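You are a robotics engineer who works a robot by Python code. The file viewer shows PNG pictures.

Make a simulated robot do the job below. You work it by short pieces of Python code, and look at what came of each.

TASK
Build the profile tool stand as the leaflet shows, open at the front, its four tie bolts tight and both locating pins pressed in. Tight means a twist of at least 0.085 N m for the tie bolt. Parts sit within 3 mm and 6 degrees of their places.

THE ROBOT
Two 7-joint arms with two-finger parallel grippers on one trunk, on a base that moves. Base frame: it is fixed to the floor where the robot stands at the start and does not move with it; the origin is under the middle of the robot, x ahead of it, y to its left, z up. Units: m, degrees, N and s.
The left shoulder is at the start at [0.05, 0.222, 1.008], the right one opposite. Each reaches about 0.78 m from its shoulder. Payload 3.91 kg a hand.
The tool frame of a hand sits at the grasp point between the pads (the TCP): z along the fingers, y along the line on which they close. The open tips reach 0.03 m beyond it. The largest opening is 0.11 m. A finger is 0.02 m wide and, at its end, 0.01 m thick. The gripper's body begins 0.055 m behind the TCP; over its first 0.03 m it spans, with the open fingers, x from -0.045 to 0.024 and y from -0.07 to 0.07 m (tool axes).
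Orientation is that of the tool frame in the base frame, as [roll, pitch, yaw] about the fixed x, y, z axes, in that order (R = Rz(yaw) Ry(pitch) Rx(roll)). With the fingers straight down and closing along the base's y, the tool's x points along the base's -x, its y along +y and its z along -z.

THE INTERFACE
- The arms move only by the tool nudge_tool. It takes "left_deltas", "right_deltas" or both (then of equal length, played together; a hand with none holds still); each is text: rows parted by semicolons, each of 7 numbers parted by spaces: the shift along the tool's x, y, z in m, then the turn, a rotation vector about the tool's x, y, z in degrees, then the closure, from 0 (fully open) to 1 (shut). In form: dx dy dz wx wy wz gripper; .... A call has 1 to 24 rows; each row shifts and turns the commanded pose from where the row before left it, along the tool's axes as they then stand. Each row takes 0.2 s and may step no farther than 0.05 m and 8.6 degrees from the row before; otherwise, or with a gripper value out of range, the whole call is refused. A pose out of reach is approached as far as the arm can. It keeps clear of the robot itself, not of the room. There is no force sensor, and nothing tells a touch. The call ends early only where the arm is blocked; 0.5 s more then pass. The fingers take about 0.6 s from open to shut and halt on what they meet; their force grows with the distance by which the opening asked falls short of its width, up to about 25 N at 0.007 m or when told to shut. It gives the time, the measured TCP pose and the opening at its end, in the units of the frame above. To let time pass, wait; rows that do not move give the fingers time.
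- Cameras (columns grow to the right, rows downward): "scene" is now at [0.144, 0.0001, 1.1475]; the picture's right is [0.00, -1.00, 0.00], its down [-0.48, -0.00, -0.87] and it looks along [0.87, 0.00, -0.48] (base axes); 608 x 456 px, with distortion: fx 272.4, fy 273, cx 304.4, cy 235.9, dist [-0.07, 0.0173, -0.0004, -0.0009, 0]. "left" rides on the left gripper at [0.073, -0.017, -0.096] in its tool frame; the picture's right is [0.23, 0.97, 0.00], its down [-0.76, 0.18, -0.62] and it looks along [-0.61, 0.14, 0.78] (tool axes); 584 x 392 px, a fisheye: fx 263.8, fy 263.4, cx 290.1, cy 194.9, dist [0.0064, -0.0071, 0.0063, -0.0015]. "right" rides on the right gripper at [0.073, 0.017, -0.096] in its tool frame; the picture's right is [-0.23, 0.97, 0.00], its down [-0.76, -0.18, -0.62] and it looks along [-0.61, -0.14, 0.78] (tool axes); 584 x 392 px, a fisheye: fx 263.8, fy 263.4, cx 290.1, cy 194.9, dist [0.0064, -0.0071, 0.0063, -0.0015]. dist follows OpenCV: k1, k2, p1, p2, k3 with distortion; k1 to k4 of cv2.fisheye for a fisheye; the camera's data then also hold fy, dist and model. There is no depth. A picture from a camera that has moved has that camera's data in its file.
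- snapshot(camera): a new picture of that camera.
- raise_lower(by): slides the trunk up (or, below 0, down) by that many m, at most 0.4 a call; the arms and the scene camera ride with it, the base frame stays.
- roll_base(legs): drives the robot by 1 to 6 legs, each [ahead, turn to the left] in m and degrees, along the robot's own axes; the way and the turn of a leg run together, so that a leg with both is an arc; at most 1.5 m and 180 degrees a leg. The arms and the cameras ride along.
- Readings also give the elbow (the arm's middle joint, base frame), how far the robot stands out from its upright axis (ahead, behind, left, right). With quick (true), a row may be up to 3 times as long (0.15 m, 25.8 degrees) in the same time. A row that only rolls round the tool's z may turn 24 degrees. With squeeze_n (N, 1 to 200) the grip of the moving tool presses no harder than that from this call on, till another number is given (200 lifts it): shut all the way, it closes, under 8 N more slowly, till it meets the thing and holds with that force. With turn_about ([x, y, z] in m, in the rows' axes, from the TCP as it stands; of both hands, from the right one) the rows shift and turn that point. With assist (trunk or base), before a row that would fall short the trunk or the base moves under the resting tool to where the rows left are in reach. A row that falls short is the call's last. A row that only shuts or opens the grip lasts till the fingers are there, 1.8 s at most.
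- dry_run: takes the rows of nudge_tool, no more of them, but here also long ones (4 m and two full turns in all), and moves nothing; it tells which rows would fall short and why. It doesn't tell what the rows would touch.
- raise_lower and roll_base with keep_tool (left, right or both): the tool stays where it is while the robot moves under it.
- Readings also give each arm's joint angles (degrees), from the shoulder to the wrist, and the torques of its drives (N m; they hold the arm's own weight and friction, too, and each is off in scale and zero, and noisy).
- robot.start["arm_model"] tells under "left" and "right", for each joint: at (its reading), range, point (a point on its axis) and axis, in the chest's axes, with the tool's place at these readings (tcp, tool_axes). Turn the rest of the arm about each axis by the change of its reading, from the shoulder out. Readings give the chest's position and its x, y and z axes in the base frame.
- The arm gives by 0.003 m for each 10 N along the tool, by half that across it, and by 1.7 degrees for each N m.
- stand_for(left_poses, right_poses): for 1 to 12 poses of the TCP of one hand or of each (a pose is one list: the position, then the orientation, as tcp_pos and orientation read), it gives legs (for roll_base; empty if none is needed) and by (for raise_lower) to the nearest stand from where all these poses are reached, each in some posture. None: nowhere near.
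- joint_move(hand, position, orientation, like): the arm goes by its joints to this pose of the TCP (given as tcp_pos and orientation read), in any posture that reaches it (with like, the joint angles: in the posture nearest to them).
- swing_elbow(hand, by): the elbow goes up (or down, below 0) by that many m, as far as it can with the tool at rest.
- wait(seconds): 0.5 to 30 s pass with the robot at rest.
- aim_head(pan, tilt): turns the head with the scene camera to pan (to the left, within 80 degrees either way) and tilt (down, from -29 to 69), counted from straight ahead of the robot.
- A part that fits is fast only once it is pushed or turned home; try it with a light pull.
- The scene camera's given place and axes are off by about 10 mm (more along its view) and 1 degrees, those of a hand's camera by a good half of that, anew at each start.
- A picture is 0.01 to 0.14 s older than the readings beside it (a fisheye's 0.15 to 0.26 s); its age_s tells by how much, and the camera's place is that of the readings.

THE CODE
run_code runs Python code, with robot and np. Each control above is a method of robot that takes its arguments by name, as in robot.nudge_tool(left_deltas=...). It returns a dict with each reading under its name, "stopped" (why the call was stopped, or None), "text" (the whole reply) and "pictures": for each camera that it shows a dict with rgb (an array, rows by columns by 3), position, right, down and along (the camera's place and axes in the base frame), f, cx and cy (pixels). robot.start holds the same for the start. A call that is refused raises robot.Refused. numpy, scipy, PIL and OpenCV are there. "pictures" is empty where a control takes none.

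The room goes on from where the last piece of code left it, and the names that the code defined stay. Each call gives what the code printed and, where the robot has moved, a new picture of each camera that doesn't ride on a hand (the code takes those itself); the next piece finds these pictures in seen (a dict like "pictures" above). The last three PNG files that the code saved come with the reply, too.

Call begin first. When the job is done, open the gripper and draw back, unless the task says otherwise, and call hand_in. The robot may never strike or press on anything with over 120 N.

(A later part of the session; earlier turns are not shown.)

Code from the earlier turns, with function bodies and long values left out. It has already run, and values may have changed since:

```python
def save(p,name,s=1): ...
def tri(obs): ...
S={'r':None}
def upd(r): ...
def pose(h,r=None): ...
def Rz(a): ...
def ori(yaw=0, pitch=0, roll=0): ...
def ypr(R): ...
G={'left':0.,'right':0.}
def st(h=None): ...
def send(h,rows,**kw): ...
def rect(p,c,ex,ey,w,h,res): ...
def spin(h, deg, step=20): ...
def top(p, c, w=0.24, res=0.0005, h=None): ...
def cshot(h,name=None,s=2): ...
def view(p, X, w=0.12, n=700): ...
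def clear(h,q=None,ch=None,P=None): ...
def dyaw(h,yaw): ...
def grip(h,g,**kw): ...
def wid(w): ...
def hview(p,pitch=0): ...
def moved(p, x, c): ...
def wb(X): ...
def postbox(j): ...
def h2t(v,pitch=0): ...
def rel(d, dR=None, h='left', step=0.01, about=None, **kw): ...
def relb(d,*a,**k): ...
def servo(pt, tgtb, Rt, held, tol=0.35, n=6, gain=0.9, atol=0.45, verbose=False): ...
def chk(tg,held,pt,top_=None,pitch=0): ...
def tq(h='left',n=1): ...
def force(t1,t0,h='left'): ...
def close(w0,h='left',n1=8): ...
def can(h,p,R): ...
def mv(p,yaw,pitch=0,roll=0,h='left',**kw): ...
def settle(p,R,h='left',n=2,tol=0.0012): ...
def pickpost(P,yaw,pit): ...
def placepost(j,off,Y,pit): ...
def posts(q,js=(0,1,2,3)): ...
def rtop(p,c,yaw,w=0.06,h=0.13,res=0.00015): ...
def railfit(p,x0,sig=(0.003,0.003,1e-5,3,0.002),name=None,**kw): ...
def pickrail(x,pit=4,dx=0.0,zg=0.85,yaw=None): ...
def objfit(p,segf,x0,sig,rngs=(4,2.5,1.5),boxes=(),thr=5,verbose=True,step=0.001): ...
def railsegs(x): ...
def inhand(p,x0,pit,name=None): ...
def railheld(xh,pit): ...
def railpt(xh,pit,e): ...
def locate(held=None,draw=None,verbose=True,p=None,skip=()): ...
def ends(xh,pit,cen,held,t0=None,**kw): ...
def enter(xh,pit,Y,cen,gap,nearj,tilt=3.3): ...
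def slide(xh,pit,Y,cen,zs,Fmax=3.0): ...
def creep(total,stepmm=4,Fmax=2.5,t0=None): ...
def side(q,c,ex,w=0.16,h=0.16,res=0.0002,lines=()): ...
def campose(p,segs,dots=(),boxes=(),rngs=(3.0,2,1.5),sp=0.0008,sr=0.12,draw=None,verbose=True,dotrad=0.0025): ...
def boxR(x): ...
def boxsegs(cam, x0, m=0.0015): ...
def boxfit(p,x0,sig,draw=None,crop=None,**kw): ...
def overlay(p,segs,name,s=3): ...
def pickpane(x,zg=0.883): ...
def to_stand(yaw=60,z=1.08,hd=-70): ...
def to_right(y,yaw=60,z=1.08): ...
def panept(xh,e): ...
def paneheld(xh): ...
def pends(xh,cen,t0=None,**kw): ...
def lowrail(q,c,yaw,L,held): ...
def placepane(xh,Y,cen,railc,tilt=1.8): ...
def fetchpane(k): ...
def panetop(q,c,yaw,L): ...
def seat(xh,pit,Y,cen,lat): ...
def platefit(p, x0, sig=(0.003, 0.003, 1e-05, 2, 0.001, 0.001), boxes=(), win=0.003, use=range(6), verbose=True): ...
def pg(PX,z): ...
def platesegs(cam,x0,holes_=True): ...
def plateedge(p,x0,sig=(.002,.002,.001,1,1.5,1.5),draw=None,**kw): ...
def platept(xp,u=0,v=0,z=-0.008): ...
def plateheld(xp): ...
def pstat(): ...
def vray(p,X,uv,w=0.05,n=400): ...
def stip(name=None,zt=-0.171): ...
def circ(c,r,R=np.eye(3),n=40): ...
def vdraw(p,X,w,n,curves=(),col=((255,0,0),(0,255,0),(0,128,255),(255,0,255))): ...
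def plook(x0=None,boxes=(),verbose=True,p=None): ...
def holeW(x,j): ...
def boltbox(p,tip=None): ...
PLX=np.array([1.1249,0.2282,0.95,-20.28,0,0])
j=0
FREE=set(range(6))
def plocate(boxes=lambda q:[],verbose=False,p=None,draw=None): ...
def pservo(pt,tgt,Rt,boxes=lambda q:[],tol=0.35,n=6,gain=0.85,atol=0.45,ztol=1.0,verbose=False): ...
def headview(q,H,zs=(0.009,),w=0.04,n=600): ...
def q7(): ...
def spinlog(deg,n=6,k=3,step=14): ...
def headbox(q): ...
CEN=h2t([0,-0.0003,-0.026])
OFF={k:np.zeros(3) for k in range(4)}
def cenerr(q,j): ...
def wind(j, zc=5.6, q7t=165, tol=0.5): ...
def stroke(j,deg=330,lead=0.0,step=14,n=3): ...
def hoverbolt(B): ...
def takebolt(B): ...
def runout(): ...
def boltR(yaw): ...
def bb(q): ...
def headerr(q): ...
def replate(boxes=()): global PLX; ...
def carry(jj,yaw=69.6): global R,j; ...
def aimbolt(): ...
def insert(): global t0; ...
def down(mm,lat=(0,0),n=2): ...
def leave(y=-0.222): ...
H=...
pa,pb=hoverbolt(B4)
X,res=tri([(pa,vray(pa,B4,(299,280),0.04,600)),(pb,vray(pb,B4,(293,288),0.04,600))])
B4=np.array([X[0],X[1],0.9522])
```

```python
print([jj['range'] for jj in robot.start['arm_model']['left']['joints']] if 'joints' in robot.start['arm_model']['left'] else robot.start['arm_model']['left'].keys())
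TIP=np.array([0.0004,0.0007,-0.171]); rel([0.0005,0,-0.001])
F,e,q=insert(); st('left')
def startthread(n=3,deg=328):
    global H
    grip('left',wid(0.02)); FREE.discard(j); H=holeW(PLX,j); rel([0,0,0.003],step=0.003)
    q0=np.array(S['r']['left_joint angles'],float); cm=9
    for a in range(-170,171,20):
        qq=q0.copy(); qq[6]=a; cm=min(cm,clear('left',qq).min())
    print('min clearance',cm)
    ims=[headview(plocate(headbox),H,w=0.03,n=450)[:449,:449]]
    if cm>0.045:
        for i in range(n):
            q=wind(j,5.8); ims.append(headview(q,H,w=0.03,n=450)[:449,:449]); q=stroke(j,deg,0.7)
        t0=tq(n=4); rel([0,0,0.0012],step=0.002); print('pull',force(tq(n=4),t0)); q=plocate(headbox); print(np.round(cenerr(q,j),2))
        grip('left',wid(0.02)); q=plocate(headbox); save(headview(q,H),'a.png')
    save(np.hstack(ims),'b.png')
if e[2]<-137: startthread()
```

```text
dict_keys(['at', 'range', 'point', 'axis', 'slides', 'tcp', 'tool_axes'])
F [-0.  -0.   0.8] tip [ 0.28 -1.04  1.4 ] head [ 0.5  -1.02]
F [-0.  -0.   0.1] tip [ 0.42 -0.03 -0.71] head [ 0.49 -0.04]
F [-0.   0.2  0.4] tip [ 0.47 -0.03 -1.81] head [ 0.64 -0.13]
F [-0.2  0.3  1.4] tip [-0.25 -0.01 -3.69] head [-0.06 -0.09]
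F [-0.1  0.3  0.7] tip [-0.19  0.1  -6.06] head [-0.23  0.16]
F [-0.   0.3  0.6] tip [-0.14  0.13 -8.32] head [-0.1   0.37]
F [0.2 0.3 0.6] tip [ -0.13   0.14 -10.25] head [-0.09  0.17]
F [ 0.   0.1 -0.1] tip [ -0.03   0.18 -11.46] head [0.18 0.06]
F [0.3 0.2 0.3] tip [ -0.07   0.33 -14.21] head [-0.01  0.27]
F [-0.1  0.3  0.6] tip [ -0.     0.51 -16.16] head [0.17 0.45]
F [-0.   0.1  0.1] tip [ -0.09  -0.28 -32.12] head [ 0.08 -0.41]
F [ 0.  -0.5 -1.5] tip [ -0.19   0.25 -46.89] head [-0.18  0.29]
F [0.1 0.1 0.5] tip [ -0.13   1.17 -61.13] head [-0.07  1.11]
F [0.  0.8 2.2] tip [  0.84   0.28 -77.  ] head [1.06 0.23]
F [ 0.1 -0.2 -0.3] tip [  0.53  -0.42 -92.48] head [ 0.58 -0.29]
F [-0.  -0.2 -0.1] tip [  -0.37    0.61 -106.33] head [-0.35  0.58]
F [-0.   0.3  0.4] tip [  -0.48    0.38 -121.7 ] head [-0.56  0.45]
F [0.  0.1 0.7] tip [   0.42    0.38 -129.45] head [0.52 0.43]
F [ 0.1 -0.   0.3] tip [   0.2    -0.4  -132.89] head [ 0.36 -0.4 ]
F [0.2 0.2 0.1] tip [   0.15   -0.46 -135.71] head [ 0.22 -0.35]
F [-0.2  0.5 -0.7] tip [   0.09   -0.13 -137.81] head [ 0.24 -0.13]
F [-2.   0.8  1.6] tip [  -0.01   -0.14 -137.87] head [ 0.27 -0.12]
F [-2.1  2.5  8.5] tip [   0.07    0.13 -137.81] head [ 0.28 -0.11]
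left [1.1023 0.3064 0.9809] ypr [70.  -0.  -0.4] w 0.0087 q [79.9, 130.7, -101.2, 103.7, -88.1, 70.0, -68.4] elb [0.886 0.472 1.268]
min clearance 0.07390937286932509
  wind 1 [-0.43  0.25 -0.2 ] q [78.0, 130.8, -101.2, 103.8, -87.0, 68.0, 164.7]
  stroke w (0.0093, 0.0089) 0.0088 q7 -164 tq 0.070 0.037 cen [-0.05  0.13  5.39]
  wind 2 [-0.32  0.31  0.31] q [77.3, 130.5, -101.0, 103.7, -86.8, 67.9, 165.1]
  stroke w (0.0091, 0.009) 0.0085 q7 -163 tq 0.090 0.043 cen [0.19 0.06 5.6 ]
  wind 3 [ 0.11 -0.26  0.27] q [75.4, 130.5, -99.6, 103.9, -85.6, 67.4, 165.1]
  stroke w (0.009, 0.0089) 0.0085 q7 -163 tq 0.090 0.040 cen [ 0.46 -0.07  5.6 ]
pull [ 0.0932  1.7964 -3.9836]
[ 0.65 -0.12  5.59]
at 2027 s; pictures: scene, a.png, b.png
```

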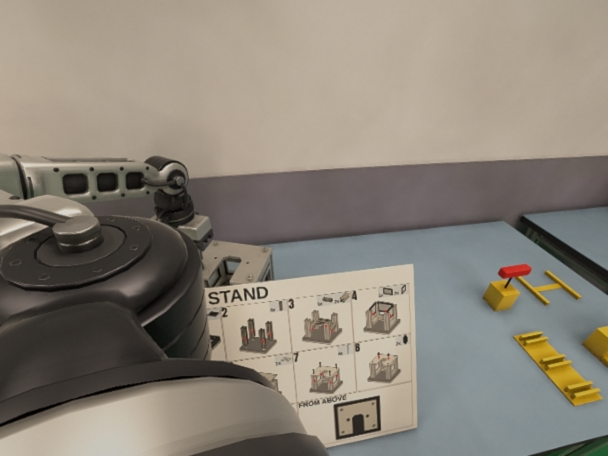

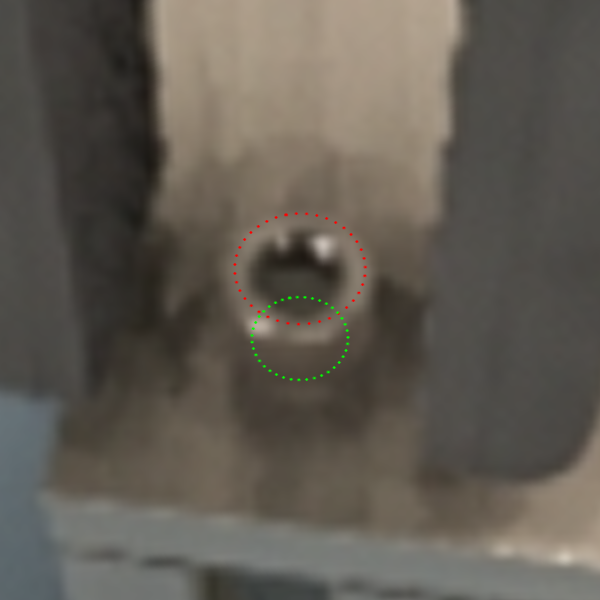

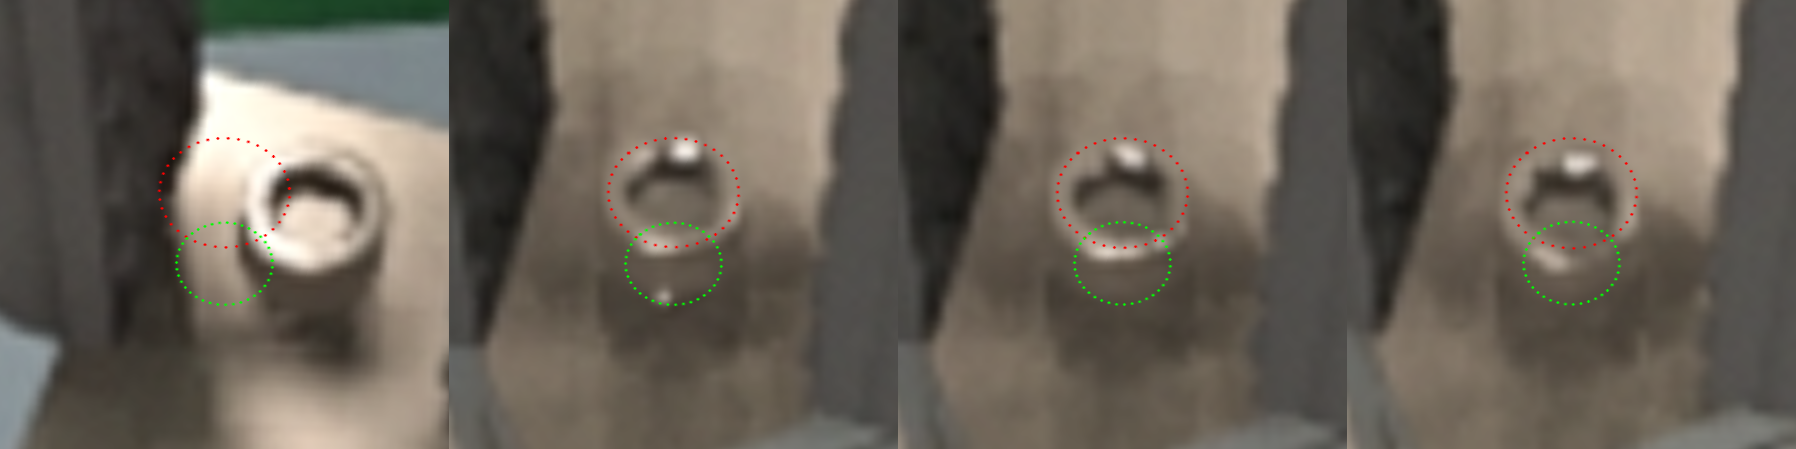

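```python
def plocate(boxes=lambda q:[],verbose=False,p=None,draw=None):
    p=p or cshot('left')
    for rngs,sp in (((3.0,2,1.5),0.001),((2,1.5,1.2),0.0006)):
        q=campose(p,platesegs(p['position'],PLX)(PLX),[holeW(PLX,j) for j in FREE],boxes,verbose=verbose,draw=draw,dotrad=0.0032,sp=sp,rngs=rngs)
        d=q['tcp']-p['tcp']
        if np.linalg.norm(d)<0.004: return q
        print('  doubtful fit',np.round(d*1000,1))
    return p
def stroke2(j,deg=328,n=4,lead=0.0,k=8,step=14,pics=None):
    t0=tq(n=k); w=close(0.016); print('  grip',w,'F',np.round(force(tq(n=2),t0),1),'tq0 %.3f'%t0[6]); out=[]
    for i in range(n):
        m=int(np.ceil(deg/n/step)); r=send('left',[[0,0,lead/1000/m/n,0,0,deg/n/m,G['left']]]*m)
        a=r['left_joint torques'][6]; b=[upd(robot.wait(seconds=0.5))['left_joint torques'][6] for _ in range(k)]; q=plocate(headbox)
        print('   q7 %.0f first %.2f early %.3f mean %.3f'%(q7(),a,np.mean(b[:2]),np.mean(b)),'w',S['r']['left_width'],'cen',np.round(cenerr(q,j),2)); out.append(np.mean(b))
        if pics is not None: pics.append(view(hview(q),[0,0,-0.025],0.02,300)[:299,:299])
    return out
OFF[2]=np.array([0.0002,0,0]); ims=[]; pics=[]
for i in range(2):
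    q=wind(2,5.3); ims.append(headview(q,H,w=0.03,n=450)[:449,:449]); o=stroke2(2,lead=0.3,pics=pics)
grip('left',wid(0.02)); q=plocate(headbox); ims.append(headview(q,H,w=0.03,n=450)[:449,:449])
save(np.hstack(ims),'b.png'); save(np.vstack([np.hstack(pics[:4]),np.hstack(pics[4:])]),'a.png')
```

```text
wind 1 [ 0.15 -0.08  0.08] q [73.9, 130.2, -99.2, 103.7, -84.7, 66.8, 164.8]
  grip (0.0092, 0.0091) F [ 0.2  0.3 -0.1] tq0 0.025
   q7 83 first 0.10 early 0.060 mean 0.010 w 0.009 cen [-0.16 -0.26  5.07]
   q7 0 first 0.00 early -0.020 mean 0.000 w 0.0091 cen [ 4.91 -1.48  5.55]
  doubtful fit [-3.5  1.4  2.4]
   q7 -81 first 0.06 early 0.025 mean 0.001 w 0.0091 cen [ 0.27 -0.16  5.29]
   q7 -163 first -0.07 early 0.045 mean 0.009 w 0.009 cen [ 0.37 -0.13  5.09]
  wind 3 [-0.09  0.37 -0.08] q [73.6, 130.1, -99.2, 103.6, -84.6, 66.6, 165.1]
  grip (0.0091, 0.009) F [-0.2 -0.4  0.3] tq0 0.019
   q7 83 first -0.03 early 0.095 mean 0.048 w 0.009 cen [ 0.04 -0.18  4.33]
   q7 2 first 0.03 early 0.065 mean 0.039 w 0.0091 cen [-0.25  0.46  5.02]
   q7 -81 first -0.17 early 0.035 mean 0.026 w 0.009 cen [-0.12  0.75  5.94]
   q7 -163 first -0.08 early 0.080 mean 0.028 w 0.0091 cen [ 1.45 -0.56  5.08]
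at 2107 s; pictures: scene, b.png, a.png
```

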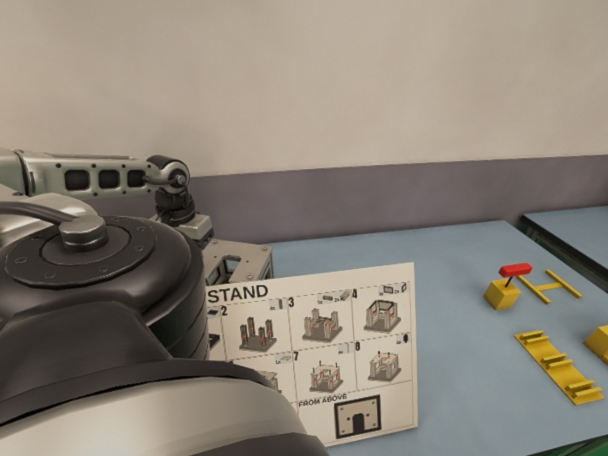

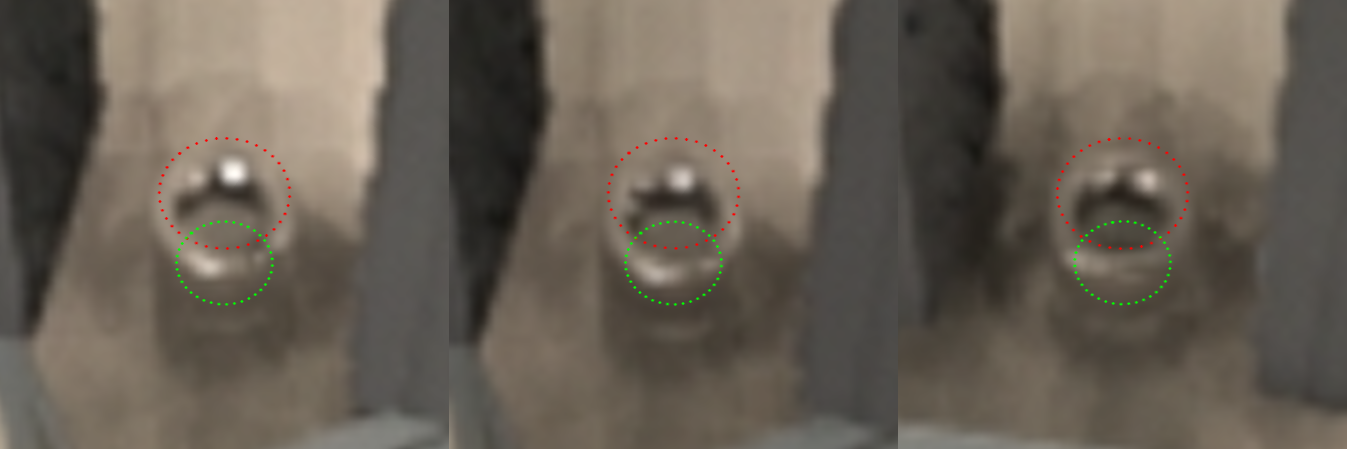

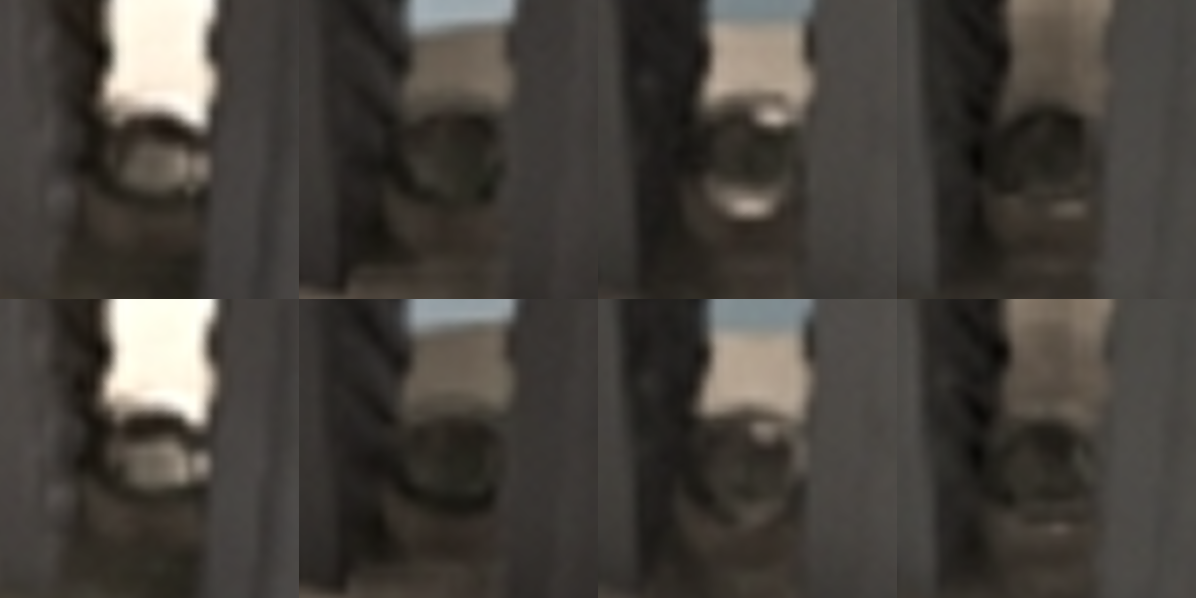

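```python
def stroke3(j,deg=330,chunk=22,lead=0.0,verbose=True):
    w=close(0.016); a=[];b=[]; n=int(round(deg/chunk))
    for i in range(n):
        r=send('left',[[0,0,lead/1000/n/2,0,0,deg/n/2,G['left']]]*2); a.append(r['left_joint torques'][6]); b.append(upd(robot.wait(seconds=0.5))['left_joint torques'][6])
    a=np.array(a);b=np.array(b)
    print('  grip',w,S['r']['left_width'],'first',a,'mean %.3f'%a.mean(),'later mean %.3f'%b.mean()); return a,b
def sock(q,H,z=0.0055,w=0.014,n=420):
    im=top(q,H+[0,0,z],w,w/n); return im[:n-1,:n-1]
ims=[];ss=[]
for i in range(2):
    q=wind(2,5.3); ims.append(headview(q,H,w=0.03,n=420)[:419,:419]); ss.append(sock(q,H)); a,b=stroke3(2,lead=0.2)
q=wind(2,5.3); ims.append(headview(q,H,w=0.03,n=420)[:419,:419]); ss.append(sock(q,H))
save(np.vstack([np.hstack(ims),np.hstack(ss)]),'b.png')
```

```text
wind 1 [ 0.02  0.18 -0.23] q [73.5, 130.0, -99.4, 103.5, -84.4, 66.4, 165.1]
  grip (0.0088, 0.0088) 0.0087 first [-0.07 -0.08 -0.11 -0.05 -0.08 -0.04 -0.02  0.   -0.08  0.   -0.04 -0.1  -0.13  0.01 -0.06] mean -0.057 later mean 0.057
  wind 4 [-0.06 -0.01 -0.5 ] q [68.3, 129.7, -97.6, 103.6, -81.4, 63.5, 164.7]
  grip (0.0089, 0.0089) 0.0086 first [ 0.   -0.09 -0.16 -0.14 -0.07 -0.09 -0.11 -0.08 -0.18 -0.18 -0.07 -0.1  -0.15  0.08 -0.13] mean -0.098 later mean -0.003
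  wind 1 [ 0.07  0.02 -0.07] q [67.7, 129.8, -97.2, 103.7, -80.9, 63.3, 164.1]
at 2171 s; pictures: scene, b.png
```

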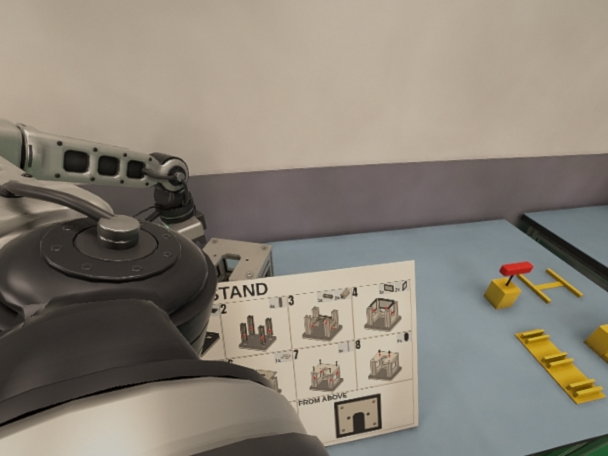

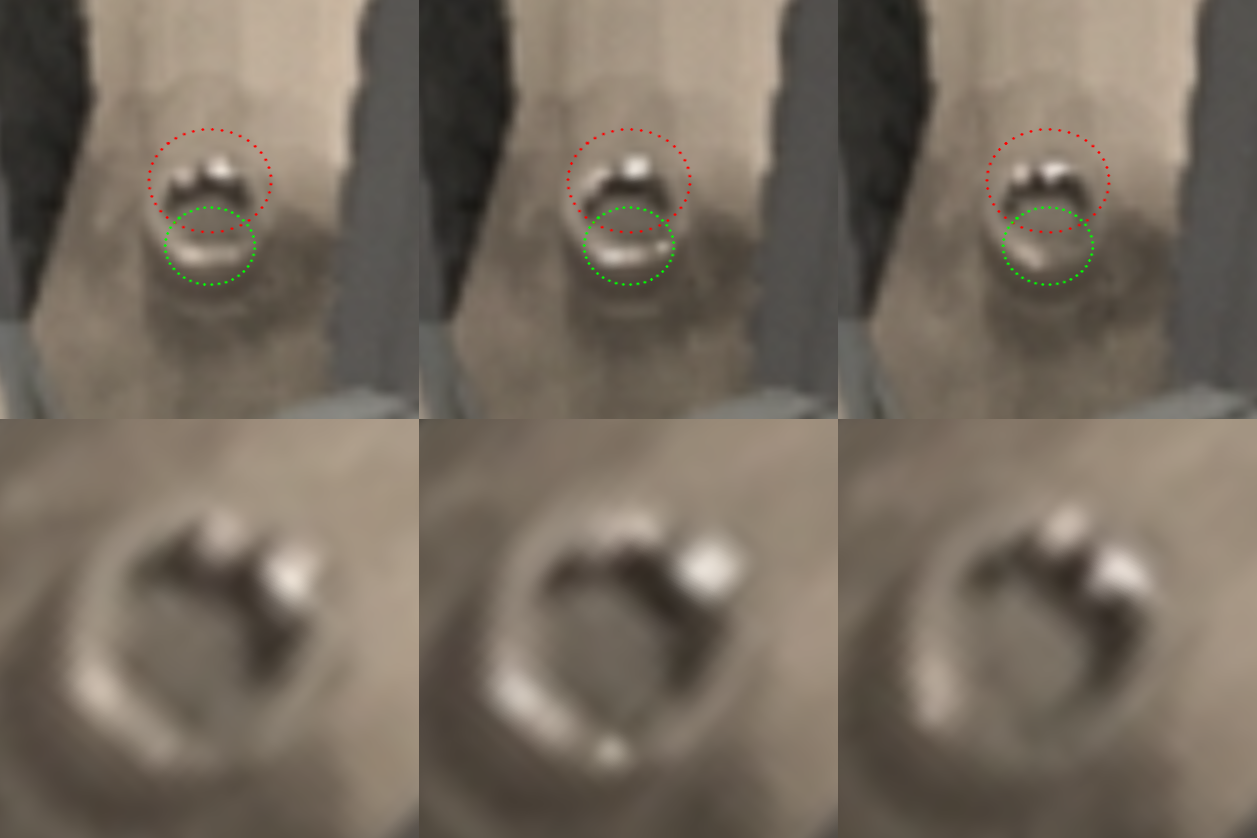

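```python
def chunks(deg=330,chunk=22,rows=2,later=True):
    a=[];b=[];tt=[]; n=int(round(abs(deg)/chunk))
    for i in range(n):
        c0=S['r']['clock']; r=send('left',[[0,0,0,0,0,deg/n/rows,G['left']]]*rows); a.append(r['left_joint torques'][6]); tt.append(r['clock']-c0)
        if later: b.append(upd(robot.wait(seconds=0.5))['left_joint torques'][6])
    return np.array(a),np.array(b),np.array(tt)
rel([0,0,0.002],step=0.002)
for rep in range(2):
    a,b,tt=chunks(330); print('free CW first %.3f sd %.3f later %.3f sd %.3f dt %.2f'%(a.mean(),a.std(),b.mean(),b.std(),tt.mean()))
    a,b,tt=chunks(-330); print('free CCW first %.3f sd %.3f later %.3f sd %.3f dt %.2f'%(a.mean(),a.std(),b.mean(),b.std(),tt.mean()))
print(S['r']['text'])
```

```text
free CW first 0.017 sd 0.054 later 0.081 sd 0.029 dt 0.78
free CCW first 0.003 sd 0.045 later -0.049 sd 0.030 dt 0.80
free CW first 0.015 sd 0.041 later 0.074 sd 0.036 dt 0.83
free CCW first 0.004 sd 0.040 later -0.037 sd 0.025 dt 0.84
clock: 2250.3
left_tcp_pos: [1.1258, 0.0382, 0.9834]
left_orientation: [179.9, -0.4, 169.5]
left_width: 0.0197
left_joint angles: [70.2, 130.0, -97.9, 103.6, -82.5, 65.1, 164.4]
left_joint torques: [-1.43, 5.59, 7.06, -0.4, 0.14, -0.08, -0.03]
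left_elbow: [0.8702, -0.0049, 1.2969]
right_tcp_pos: [0.9501, -0.8661, 1.1758]
right_orientation: [-179.8, -0.2, 75.5]
right_width: 0.11
right_joint angles: [106.4, 75.2, -79.1, 127.1, -69.4, 108.4, -43.7]
right_joint torques: [5.78, -1.92, 5.02, -0.78, -0.05, -0.1, 0.04]
right_elbow: [0.7115, -0.9931, 1.27]
trunk travel left (down, up): [-0.479, 0.003]
robot x, y, heading: [0.7879, -0.4747, -23.9]
stands out: [0.379, 0.293, 0.667, 0.569]
chest position: [0.7899, -0.476, 1.2371]
chest axes: [[0.9146, -0.4045, 0.0], [0.4045, 0.9146, 0.0], [0.0, 0.0, 1.0]]
head pan, tilt: [60.1, 35.1]
at 2250 s; pictures: scene
```

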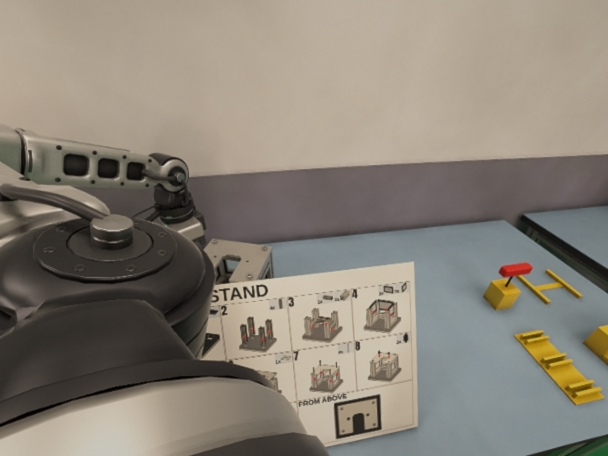

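```python
BASE=(0.016,0.078)
def stroke4(j,deg=330,chunk=22):
    t0=tq(n=3); w=close(0.016); F=force(tq(n=3),t0); a,b,tt=chunks(deg,chunk); q=plocate(headbox)
    print('  grip',w,S['r']['left_width'],'F',np.round(F,1),'cen',np.round(cenerr(q,j),2)); print('  twist',np.round(BASE[0]-a,2),'mean %.3f  later %.3f'%(BASE[0]-a.mean(),BASE[1]-b.mean())); return a,b
ss=[];ims=[]
for i in range(3):
    q=wind(2,5.8); ims.append(headview(q,H,w=0.03,n=420)[:419,:419]); ss.append(sock(q,H)); a,b=stroke4(2)
q=wind(2,5.8); ims.append(headview(q,H,w=0.03,n=420)[:419,:419]); ss.append(sock(q,H))
save(np.vstack([np.hstack(ims),np.hstack(ss)]),'b.png')
```

```text
wind 4 [ 0.68  0.45 -0.08] q [71.2, 130.2, -98.5, 103.6, -82.9, 64.8, 164.7]
  grip (0.009, 0.0088) 0.0079 F [-2.5 -0.5 -1.7] cen [ 0.83 -0.35  6.73]
  twist [ 0.08  0.11  0.09  0.18  0.13  0.14  0.14  0.06  0.07  0.09  0.12 -0.04  0.18  0.13  0.15] mean 0.105  later 0.035
  wind 2 [0.31 0.4  0.09] q [70.0, 130.1, -98.4, 104.0, -82.8, 63.6, 164.9]
  grip (0.0094, 0.0089) 0.0079 F [0.5 0.1 0.2] cen [ 0.29 -0.02  7.3 ]
  twist [ 0.01  0.14  0.08  0.11  0.15  0.05  0.24  0.18  0.09  0.02  0.14  0.01  0.21 -0.01 -0.04] mean 0.088  later 0.107
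  wind 3 [0.31 0.28 0.18] q [72.3, 130.1, -99.5, 103.8, -84.1, 64.6, 164.6]
  grip (0.0089, 0.0087) 0.0079 F [-2.4 -0.  -1.9] cen [ 0.42 -0.21  6.47]
  twist [-0.01  0.22  0.05 -0.04  0.12  0.09  0.06  0.14  0.08  0.08  0.12  0.01  0.19  0.2  -0.  ] mean 0.083  later 0.043
  wind 3 [-0.29 -0.49  0.11] q [72.0, 130.0, -99.4, 104.0, -84.2, 64.5, 165.0]
at 2354 s; pictures: scene, b.png
```

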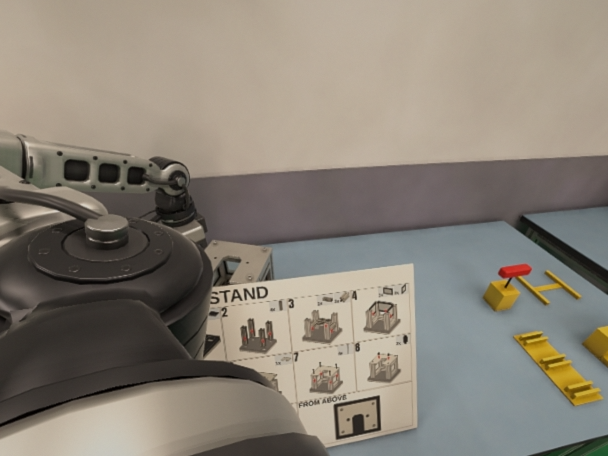

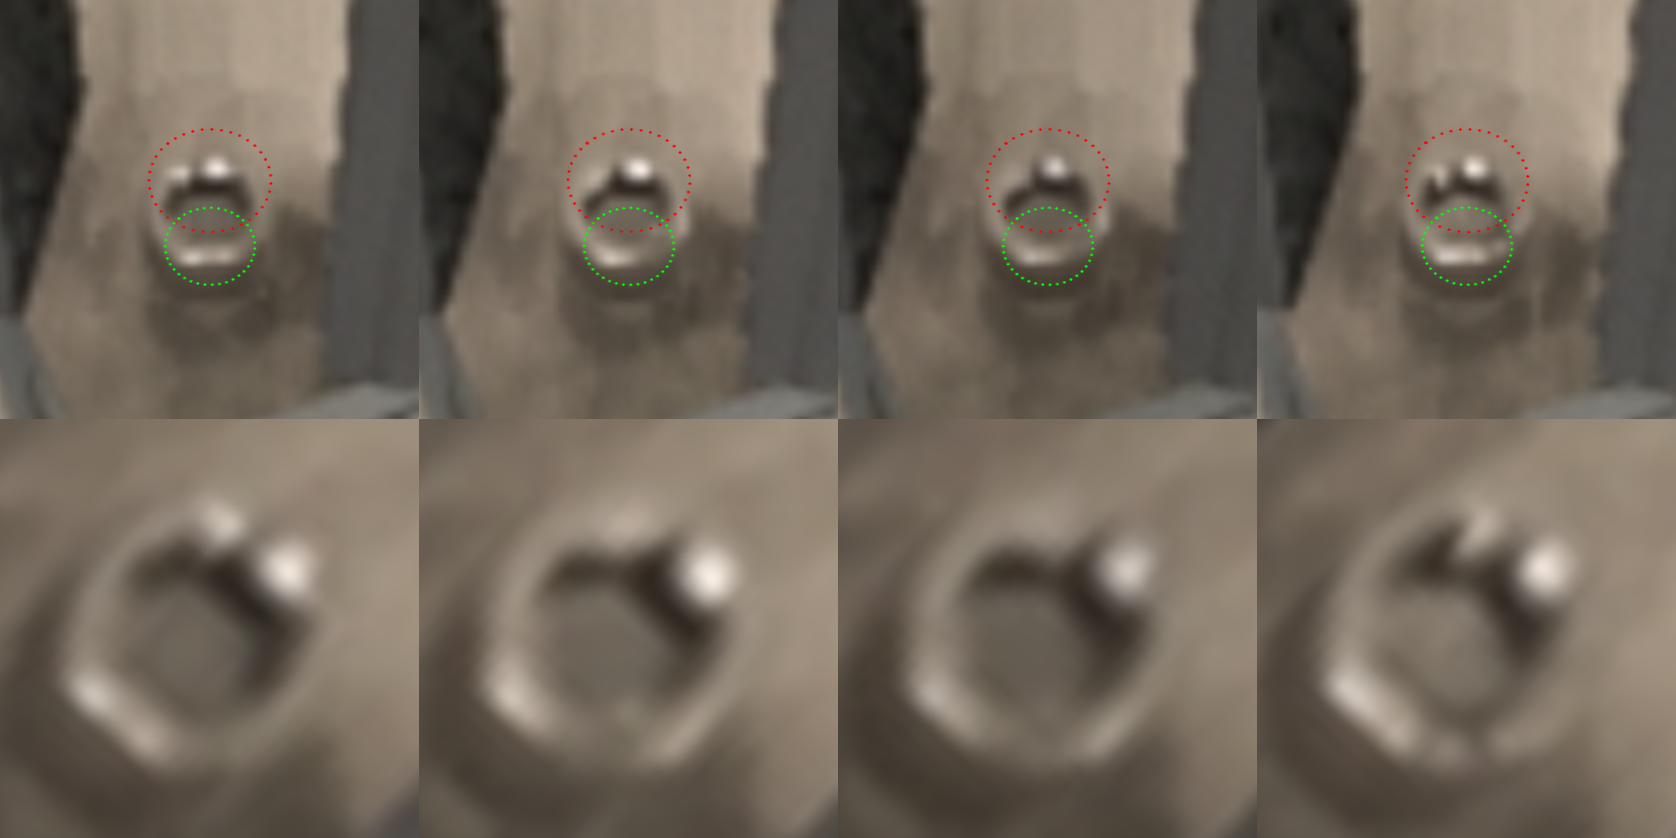

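```python
def tobolt(jj,q7t=100):
    global j,H
    j=jj; H=holeW(PLX,j); grip('left',wid(0.02)); rel([0,0,0.025],step=0.01)
    spin('left',60-q7(),22); yaw=ypr(pose('left')[1])[0]
    mv([H[0],H[1],1.005],yaw); spin('left',150-q7(),22); yaw=ypr(pose('left')[1])[0]
    Rt=ori(yaw); q,e=pservo(CEN,H+OFF[j]+[0,0,0.014],Rt,headbox,tol=0.6,n=3,ztol=2); rel([0,0,-0.008-e[2]/1000],step=0.004); st('left')
def rundown(jj,deg=330,nmax=6):
    ims=[]
    for i in range(nmax):
        q=wind(jj,5.3); ims.append(headview(q,H,w=0.03,n=300)[:299,:299])
        t0=tq(n=2); w=close(0.016); n=int(round(deg/22)); a=[]
        for k in range(n):
            r=send('left',[[0,0,0.4/1000/n/2,0,0,deg/n/2,G['left']]]*2); a.append(BASE[0]-r['left_joint torques'][6]); upd(robot.wait(seconds=0.5))
        a=np.array(a); q=plocate(headbox); print('  w',w,S['r']['left_width'],'twist',np.round(a,2),'mean %.3f'%a.mean(),'cen',np.round(cenerr(q,jj),2))
        if a.mean()>0.075 and a[:n//2].mean()>0.06: break
    grip('left',wid(0.02)); q=plocate(headbox); ims.append(headview(q,H,w=0.03,n=300)[:299,:299]); save(np.hstack(ims),'b.png')
OFF[1]=np.array([0.0002,0,0]); tobolt(1); rundown(1)
```

```text
err [-0.59 -0.21 13.81] ang [-0.09  0.06 -0.18]
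  err [-0.55 -0.43  3.39] ang [-0.09  0.06 -0.07]
  err [-0.62 -0.5   0.36] ang [-0.11  0.07 -0.06]
  err [0.58 0.48 0.45] ang [-0.08  0.08 -0.09]
left [1.1496 0.1496 0.9799] ypr [-87.8  -0.1   0.3] w 0.0197 q [71.8, 103.4, -90.2, 91.3, -86.3, 72.0, 149.2] elb [0.983 0.37  1.259]
  wind 3 [0.34 0.02 0.42] q [70.9, 103.6, -88.8, 91.5, -86.1, 72.6, 165.1]
  w (0.0091, 0.0089) 0.0088 twist [-0.03  0.06  0.03  0.06  0.07  0.07  0.09  0.04  0.03  0.11  0.06 -0.   -0.03  0.07  0.01] mean 0.039 cen [ 0.66 -0.19  4.5 ]
  wind 3 [-0.05  0.24  0.37] q [66.9, 104.1, -84.9, 91.9, -85.1, 72.4, 165.0]
  w (0.0089, 0.0089) 0.0077 twist [ 0.02  0.02 -0.05  0.14  0.04  0.11  0.09  0.08  0.05 -0.11  0.04  0.09  0.14  0.07  0.09] mean 0.051 cen [ 0.79 -0.32  6.68]
  wind 2 [-0.12  0.22 -0.14] q [62.8, 104.3, -81.5, 92.1, -84.2, 71.9, 164.9]
  w (0.009, 0.0091) 0.0089 twist [ 0.08 -0.04  0.06  0.07  0.08  0.07  0.16  0.16  0.06  0.08  0.18  0.11  0.17  0.11  0.12] mean 0.094 cen [ 0.83 -0.28  5.16]
at 2458 s; pictures: scene, b.png
```

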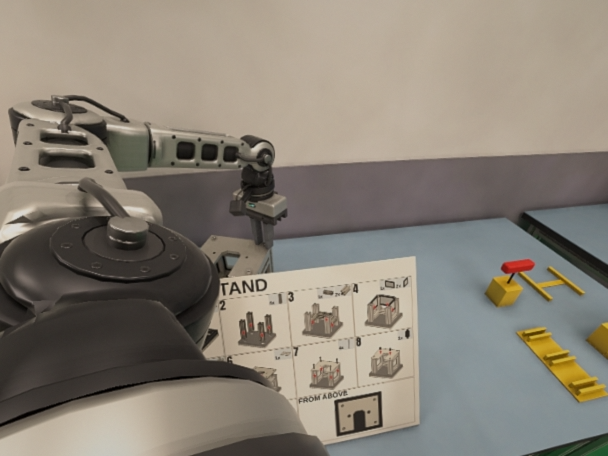

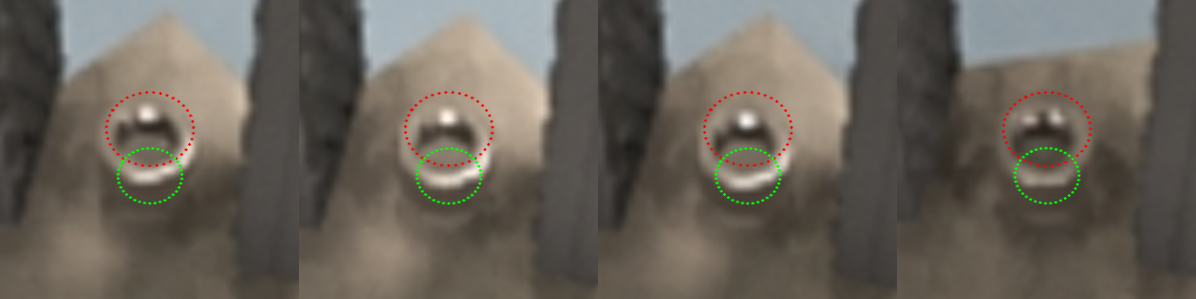

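```python
tobolt(3); rundown(3,242); import shutil; shutil.copy('b.png','a.png')
tobolt(0); rundown(0)
```

```text
err [-1.99  0.22 15.89] ang [ 0.06 -0.27 -0.14]
  err [ 0.56 -0.49  1.75] ang [ 0.06 -0.32 -0.06]
left [1.0556 0.1861 0.9818] ypr [-97.    0.2  -0.1] w 0.0205 q [56.4, 119.0, -83.7, 116.9, -85.8, 62.0, 150.3] elb [0.939 0.413 1.308]
  wind 1 [-0.01  0.35  0.14] q [55.1, 119.0, -83.1, 116.9, -85.5, 61.2, 165.2]
  w (0.0092, 0.0091) 0.0088 twist [-0.02  0.01  0.09  0.08  0.05 -0.    0.01  0.02  0.01 -0.1   0.06] mean 0.015 cen [ 1.32 -1.11  3.82]
  wind 2 [ 0.31 -0.08 -0.66] q [55.1, 118.8, -83.4, 116.7, -85.7, 60.8, 165.1]
  w (0.009, 0.0088) 0.0086 twist [-0.09  0.04  0.05  0.12 -0.02  0.05 -0.    0.03  0.09  0.15  0.08] mean 0.041 cen [ 3.14 -1.06  5.21]
  wind 4 [-0.51 -1.08 -0.33] q [54.9, 118.8, -83.2, 116.9, -85.7, 60.8, 165.2]
  w (0.0088, 0.0088) 0.008 twist [ 0.1   0.09 -0.08  0.13  0.09  0.1  -0.01  0.11  0.09  0.1   0.19] mean 0.079 cen [ 0.7  -1.11  5.63]
  err [-4.35  1.11 15.27] ang [-0.1  -0.27 -0.23]
  err [-0.77 -0.52  2.99] ang [-0.13 -0.26 -0.19]
  err [ 0.29  0.4  -0.17] ang [-0.1  -0.27 -0.22]
left [1.1962 0.2696 0.9796] ypr [-62.5  -0.1  -0.1] w 0.0201 q [48.0, 112.3, -83.5, 78.1, -66.0, 62.3, 147.8] elb [0.968 0.386 1.299]
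  doubtful fit [-3.1  2.7  1.4]
  wind 4 [0.15 0.23 0.49] q [45.1, 112.7, -82.3, 78.2, -64.3, 61.1, 164.1]
  w (0.0088, 0.0088) 0.0088 twist [ 0.03  0.02  0.03  0.02  0.07  0.04  0.06 -0.08  0.01 -0.   -0.11 -0.08  0.04  0.02 -0.08] mean -0.005 cen [0.01 0.33 6.41]
  wind 1 [-0.38  0.49  0.56] q [44.5, 112.9, -81.9, 78.5, -64.2, 61.0, 160.8]
  w (0.0093, 0.0088) 0.0092 twist [ 0.02 -0.05  0.03  0.03  0.14  0.11  0.11  0.12  0.18 -0.05 -0.01 -0.03  0.04  0.06  0.16] mean 0.053 cen [0.13 0.25 5.73]
  wind 1 [-0.06  0.42  0.36] q [46.4, 112.5, -83.0, 78.1, -64.9, 61.6, 161.4]
  w (0.0085, 0.0085) 0.0088 twist [ 0.06  0.08  0.12  0.19  0.01  0.13  0.13  0.12  0.13  0.11 -0.01  0.13  0.15 -0.    0.16] mean 0.097 cen [0.17 0.27 5.74]
at 2638 s; pictures: scene, a.png, b.png
```

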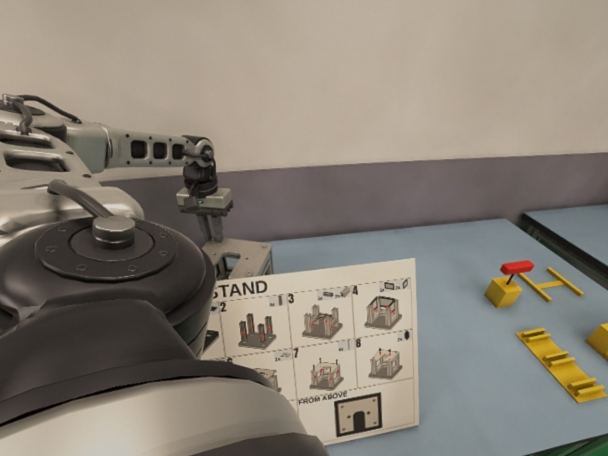

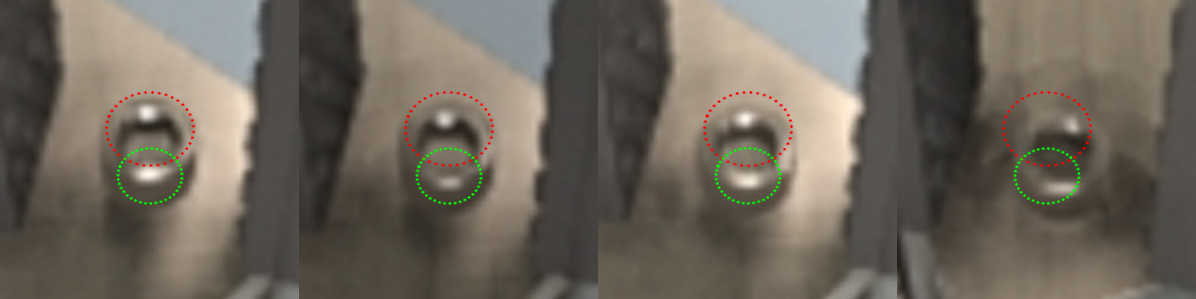

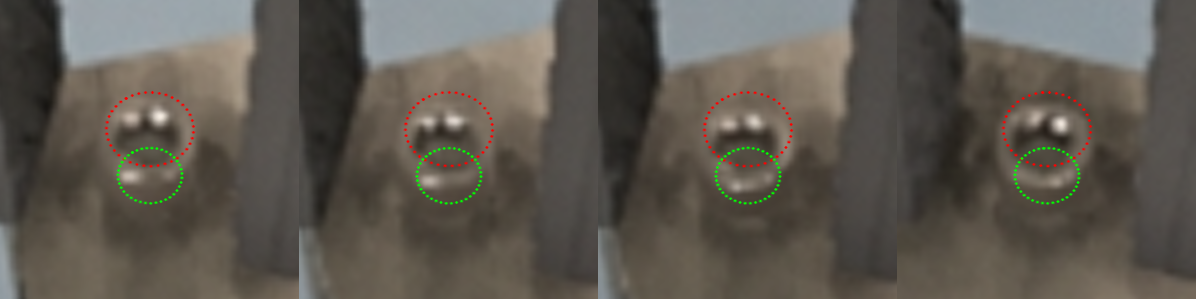

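```python
rel([0,0,0.03],step=0.01); spin('left',dyaw('left',69.6)); grip('left',wid(0.06))
c=holeW(PLX,4)*0.5+holeW(PLX,5)*0.5
mv([c[0],c[1]+0.01,1.07],69.6); old=PLX.copy(); p=replate(headbox); st('left')
save(p['rgb'][::-1,::-1].copy(),'a.png',2)
q=plocate(headbox,True,draw='b.png',p=p)
save(rect(q,np.r_[c[:2],0.953],-Rz(PLX[3])[:,1],-Rz(PLX[3])[:,0],0.2,0.18,0.0002),'c.png'); print(PLX)
```

```text
platefit [4, 5] [-0.04  0.26  0.06 -0.2 ]
plate moved in my frame by [ 2.85 -1.22] -0.54
left [1.1228 0.2376 1.0689] ypr [69.8 -0.2 -0. ] w 0.0598 q [62.5, 124.3, -75.6, 101.7, -76.6, 78.5, -62.6] elb [0.917 0.436 1.31 ]
campose n 271 dots 2 med px 0.16 dx [-0.47  0.28  1.3 ] dr [-0.12  0.02 -0.23]
[  1.1267   0.2279   0.95   -20.8188   0.       0.    ]
at 2643 s; pictures: scene, a.png, b.png, c.png
```

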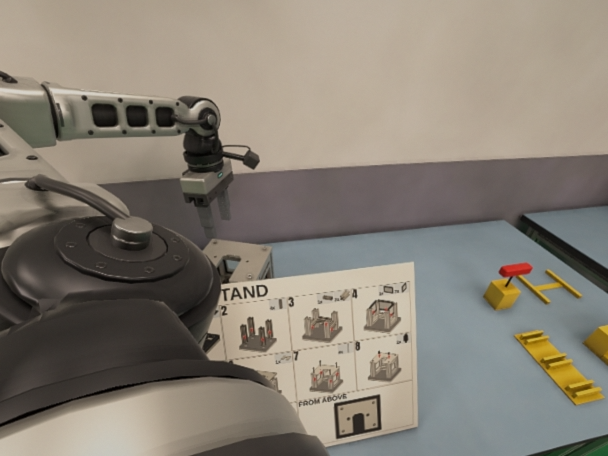

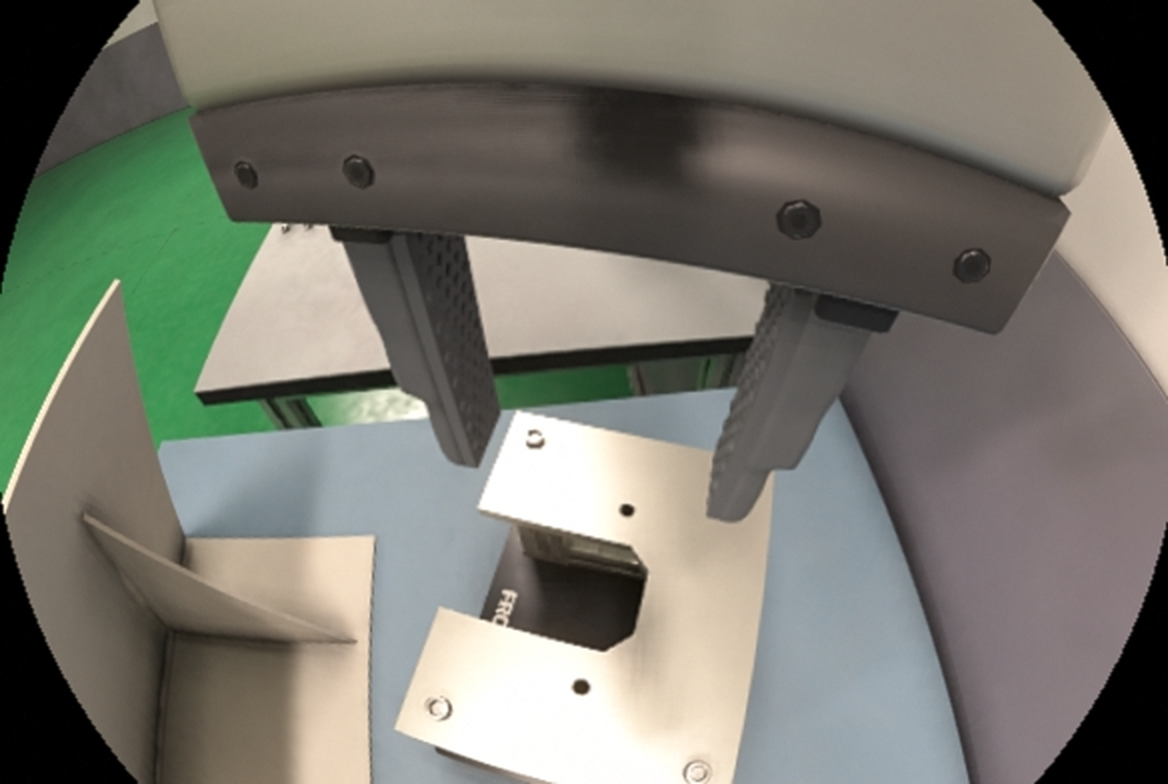

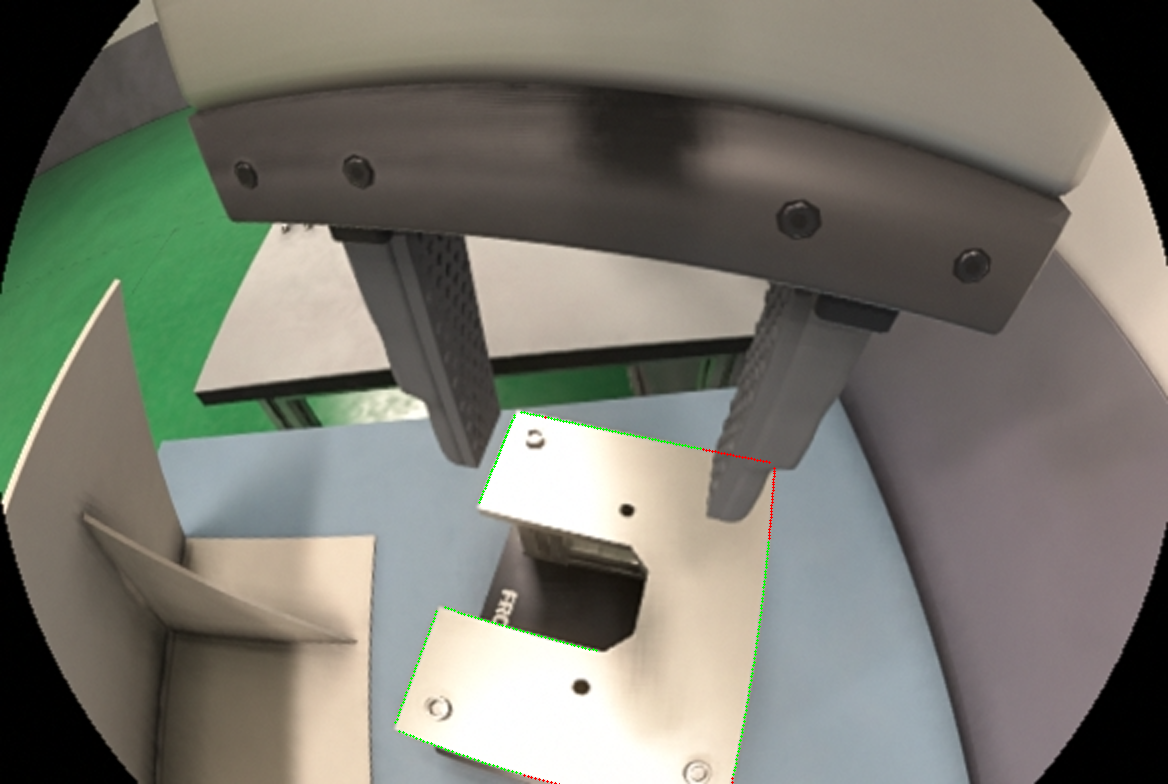

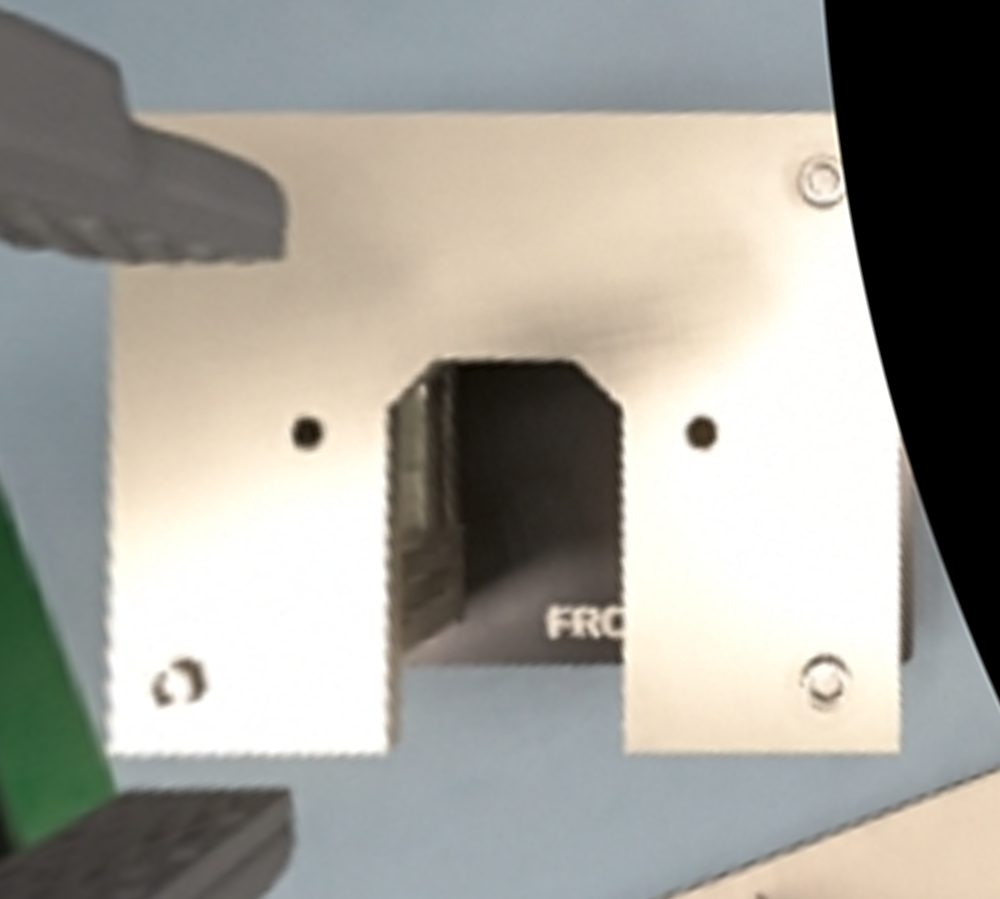

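```python
to_right(-0.15); upd(robot.aim_head(pan=50,tilt=45))
K0=np.array([1.0,-0.45,0.92]); KP=[]
grip('left',0)
for yaw,dz in ((0,1.0),(90,1.0),(-90,1.0)):
    d=Rz(yaw)@np.array([-0.03,0,0]); mv([K0[0]+d[0],K0[1]+d[1],dz],yaw); KP.append(cshot('left')); st('left')
save(np.hstack([view(p,K0-[0,0,0.03],0.16,640)[:639,:639] for p in KP]),'b.png')
save(KP[0]['rgb'][::-1,::-1].copy(),'a.png',2)
```

```text
base [  0.4962  -0.1581 -90.    ] sweep clearance 0.113
left [ 1.0744 -0.3846  1.0786] ypr [39.7  0.3  0.2] w 0.0598 q [59.9, 116.6, -67.6, 102.0, -78.4, 82.9, -63.1] elb [ 0.992 -0.108  1.303]
left [ 0.97   -0.4506  1.0014] ypr [-0.2 -0.2 -0.2] w 0.11 q [55.3, 102.2, -69.9, 114.0, -89.1, 74.2, -77.1] elb [ 1.011 -0.175  1.266]
left [ 1.     -0.4796  0.9979] ypr [90.   0.1 -0.1] w 0.11 q [52.2, 96.8, -65.1, 103.4, -88.9, 76.8, 7.6] elb [ 1.014 -0.201  1.255]
left hand would fall short: row 1 (row 1: joint 7 at its end (1 is at the shoulder); short by 0.01 m and 0.0 degrees; another posture of the arm reaches the last pose; with assist the robot looks for a place from which the rows are in reach)
left [ 0.9989 -0.4788  0.9993] ypr [-90.2  -0.    0. ] w 0.11 q [47.5, 97.4, -60.2, 103.5, -88.0, 76.8, -172.7] elb [ 1.014 -0.201  1.255]
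Traceback (most recent call last):
  File "code153", line 5, in <module>
    d=Rz(yaw)@np.array([-0.03,0,0]); mv([K0[0]+d[0],K0[1]+d[1],dz],yaw); KP.append(cshot('left')); st('left')
                                     ~~^^^^^^^^^^^^^^^^^^^^^^^^^^^^^^^^
  File "code51", line 10, in mv
    if not ok: print(t); st(h); raise Short()
                                ^^^^^^^^^^^^^
Short
at 2658 s; pictures: scene
```

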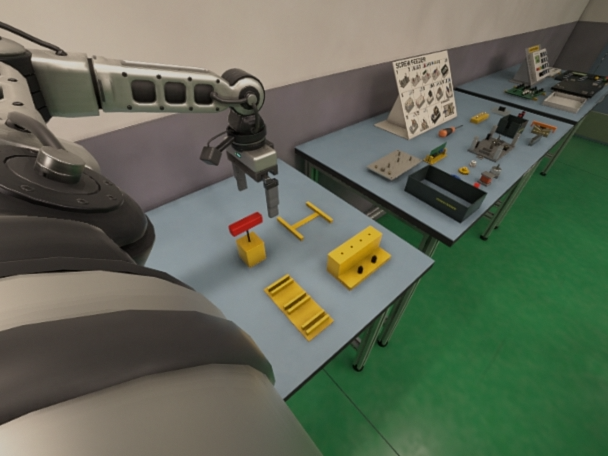

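```python
KP.append(cshot('left'))
spin('left',270,22); mv([1.03,-0.45,1.0],180); KP.append(cshot('left')); st('left')
save(np.vstack([np.hstack([view(p,K0-[0,0,0.03],0.16,640)[:639,:639] for p in KP[i:i+2]]) for i in (0,2)]),'b.png')
save(KP[0]['rgb'][::-1,::-1].copy(),'a.png',2)
```

```text
left [ 1.0324 -0.4505  1.0015] ypr [179.8  -0.3  -0.1] w 0.11 q [46.3, 103.6, -63.2, 102.2, -84.2, 72.6, 89.9] elb [ 1.01  -0.175  1.278]
at 2663 s; pictures: scene, b.png, a.png
```

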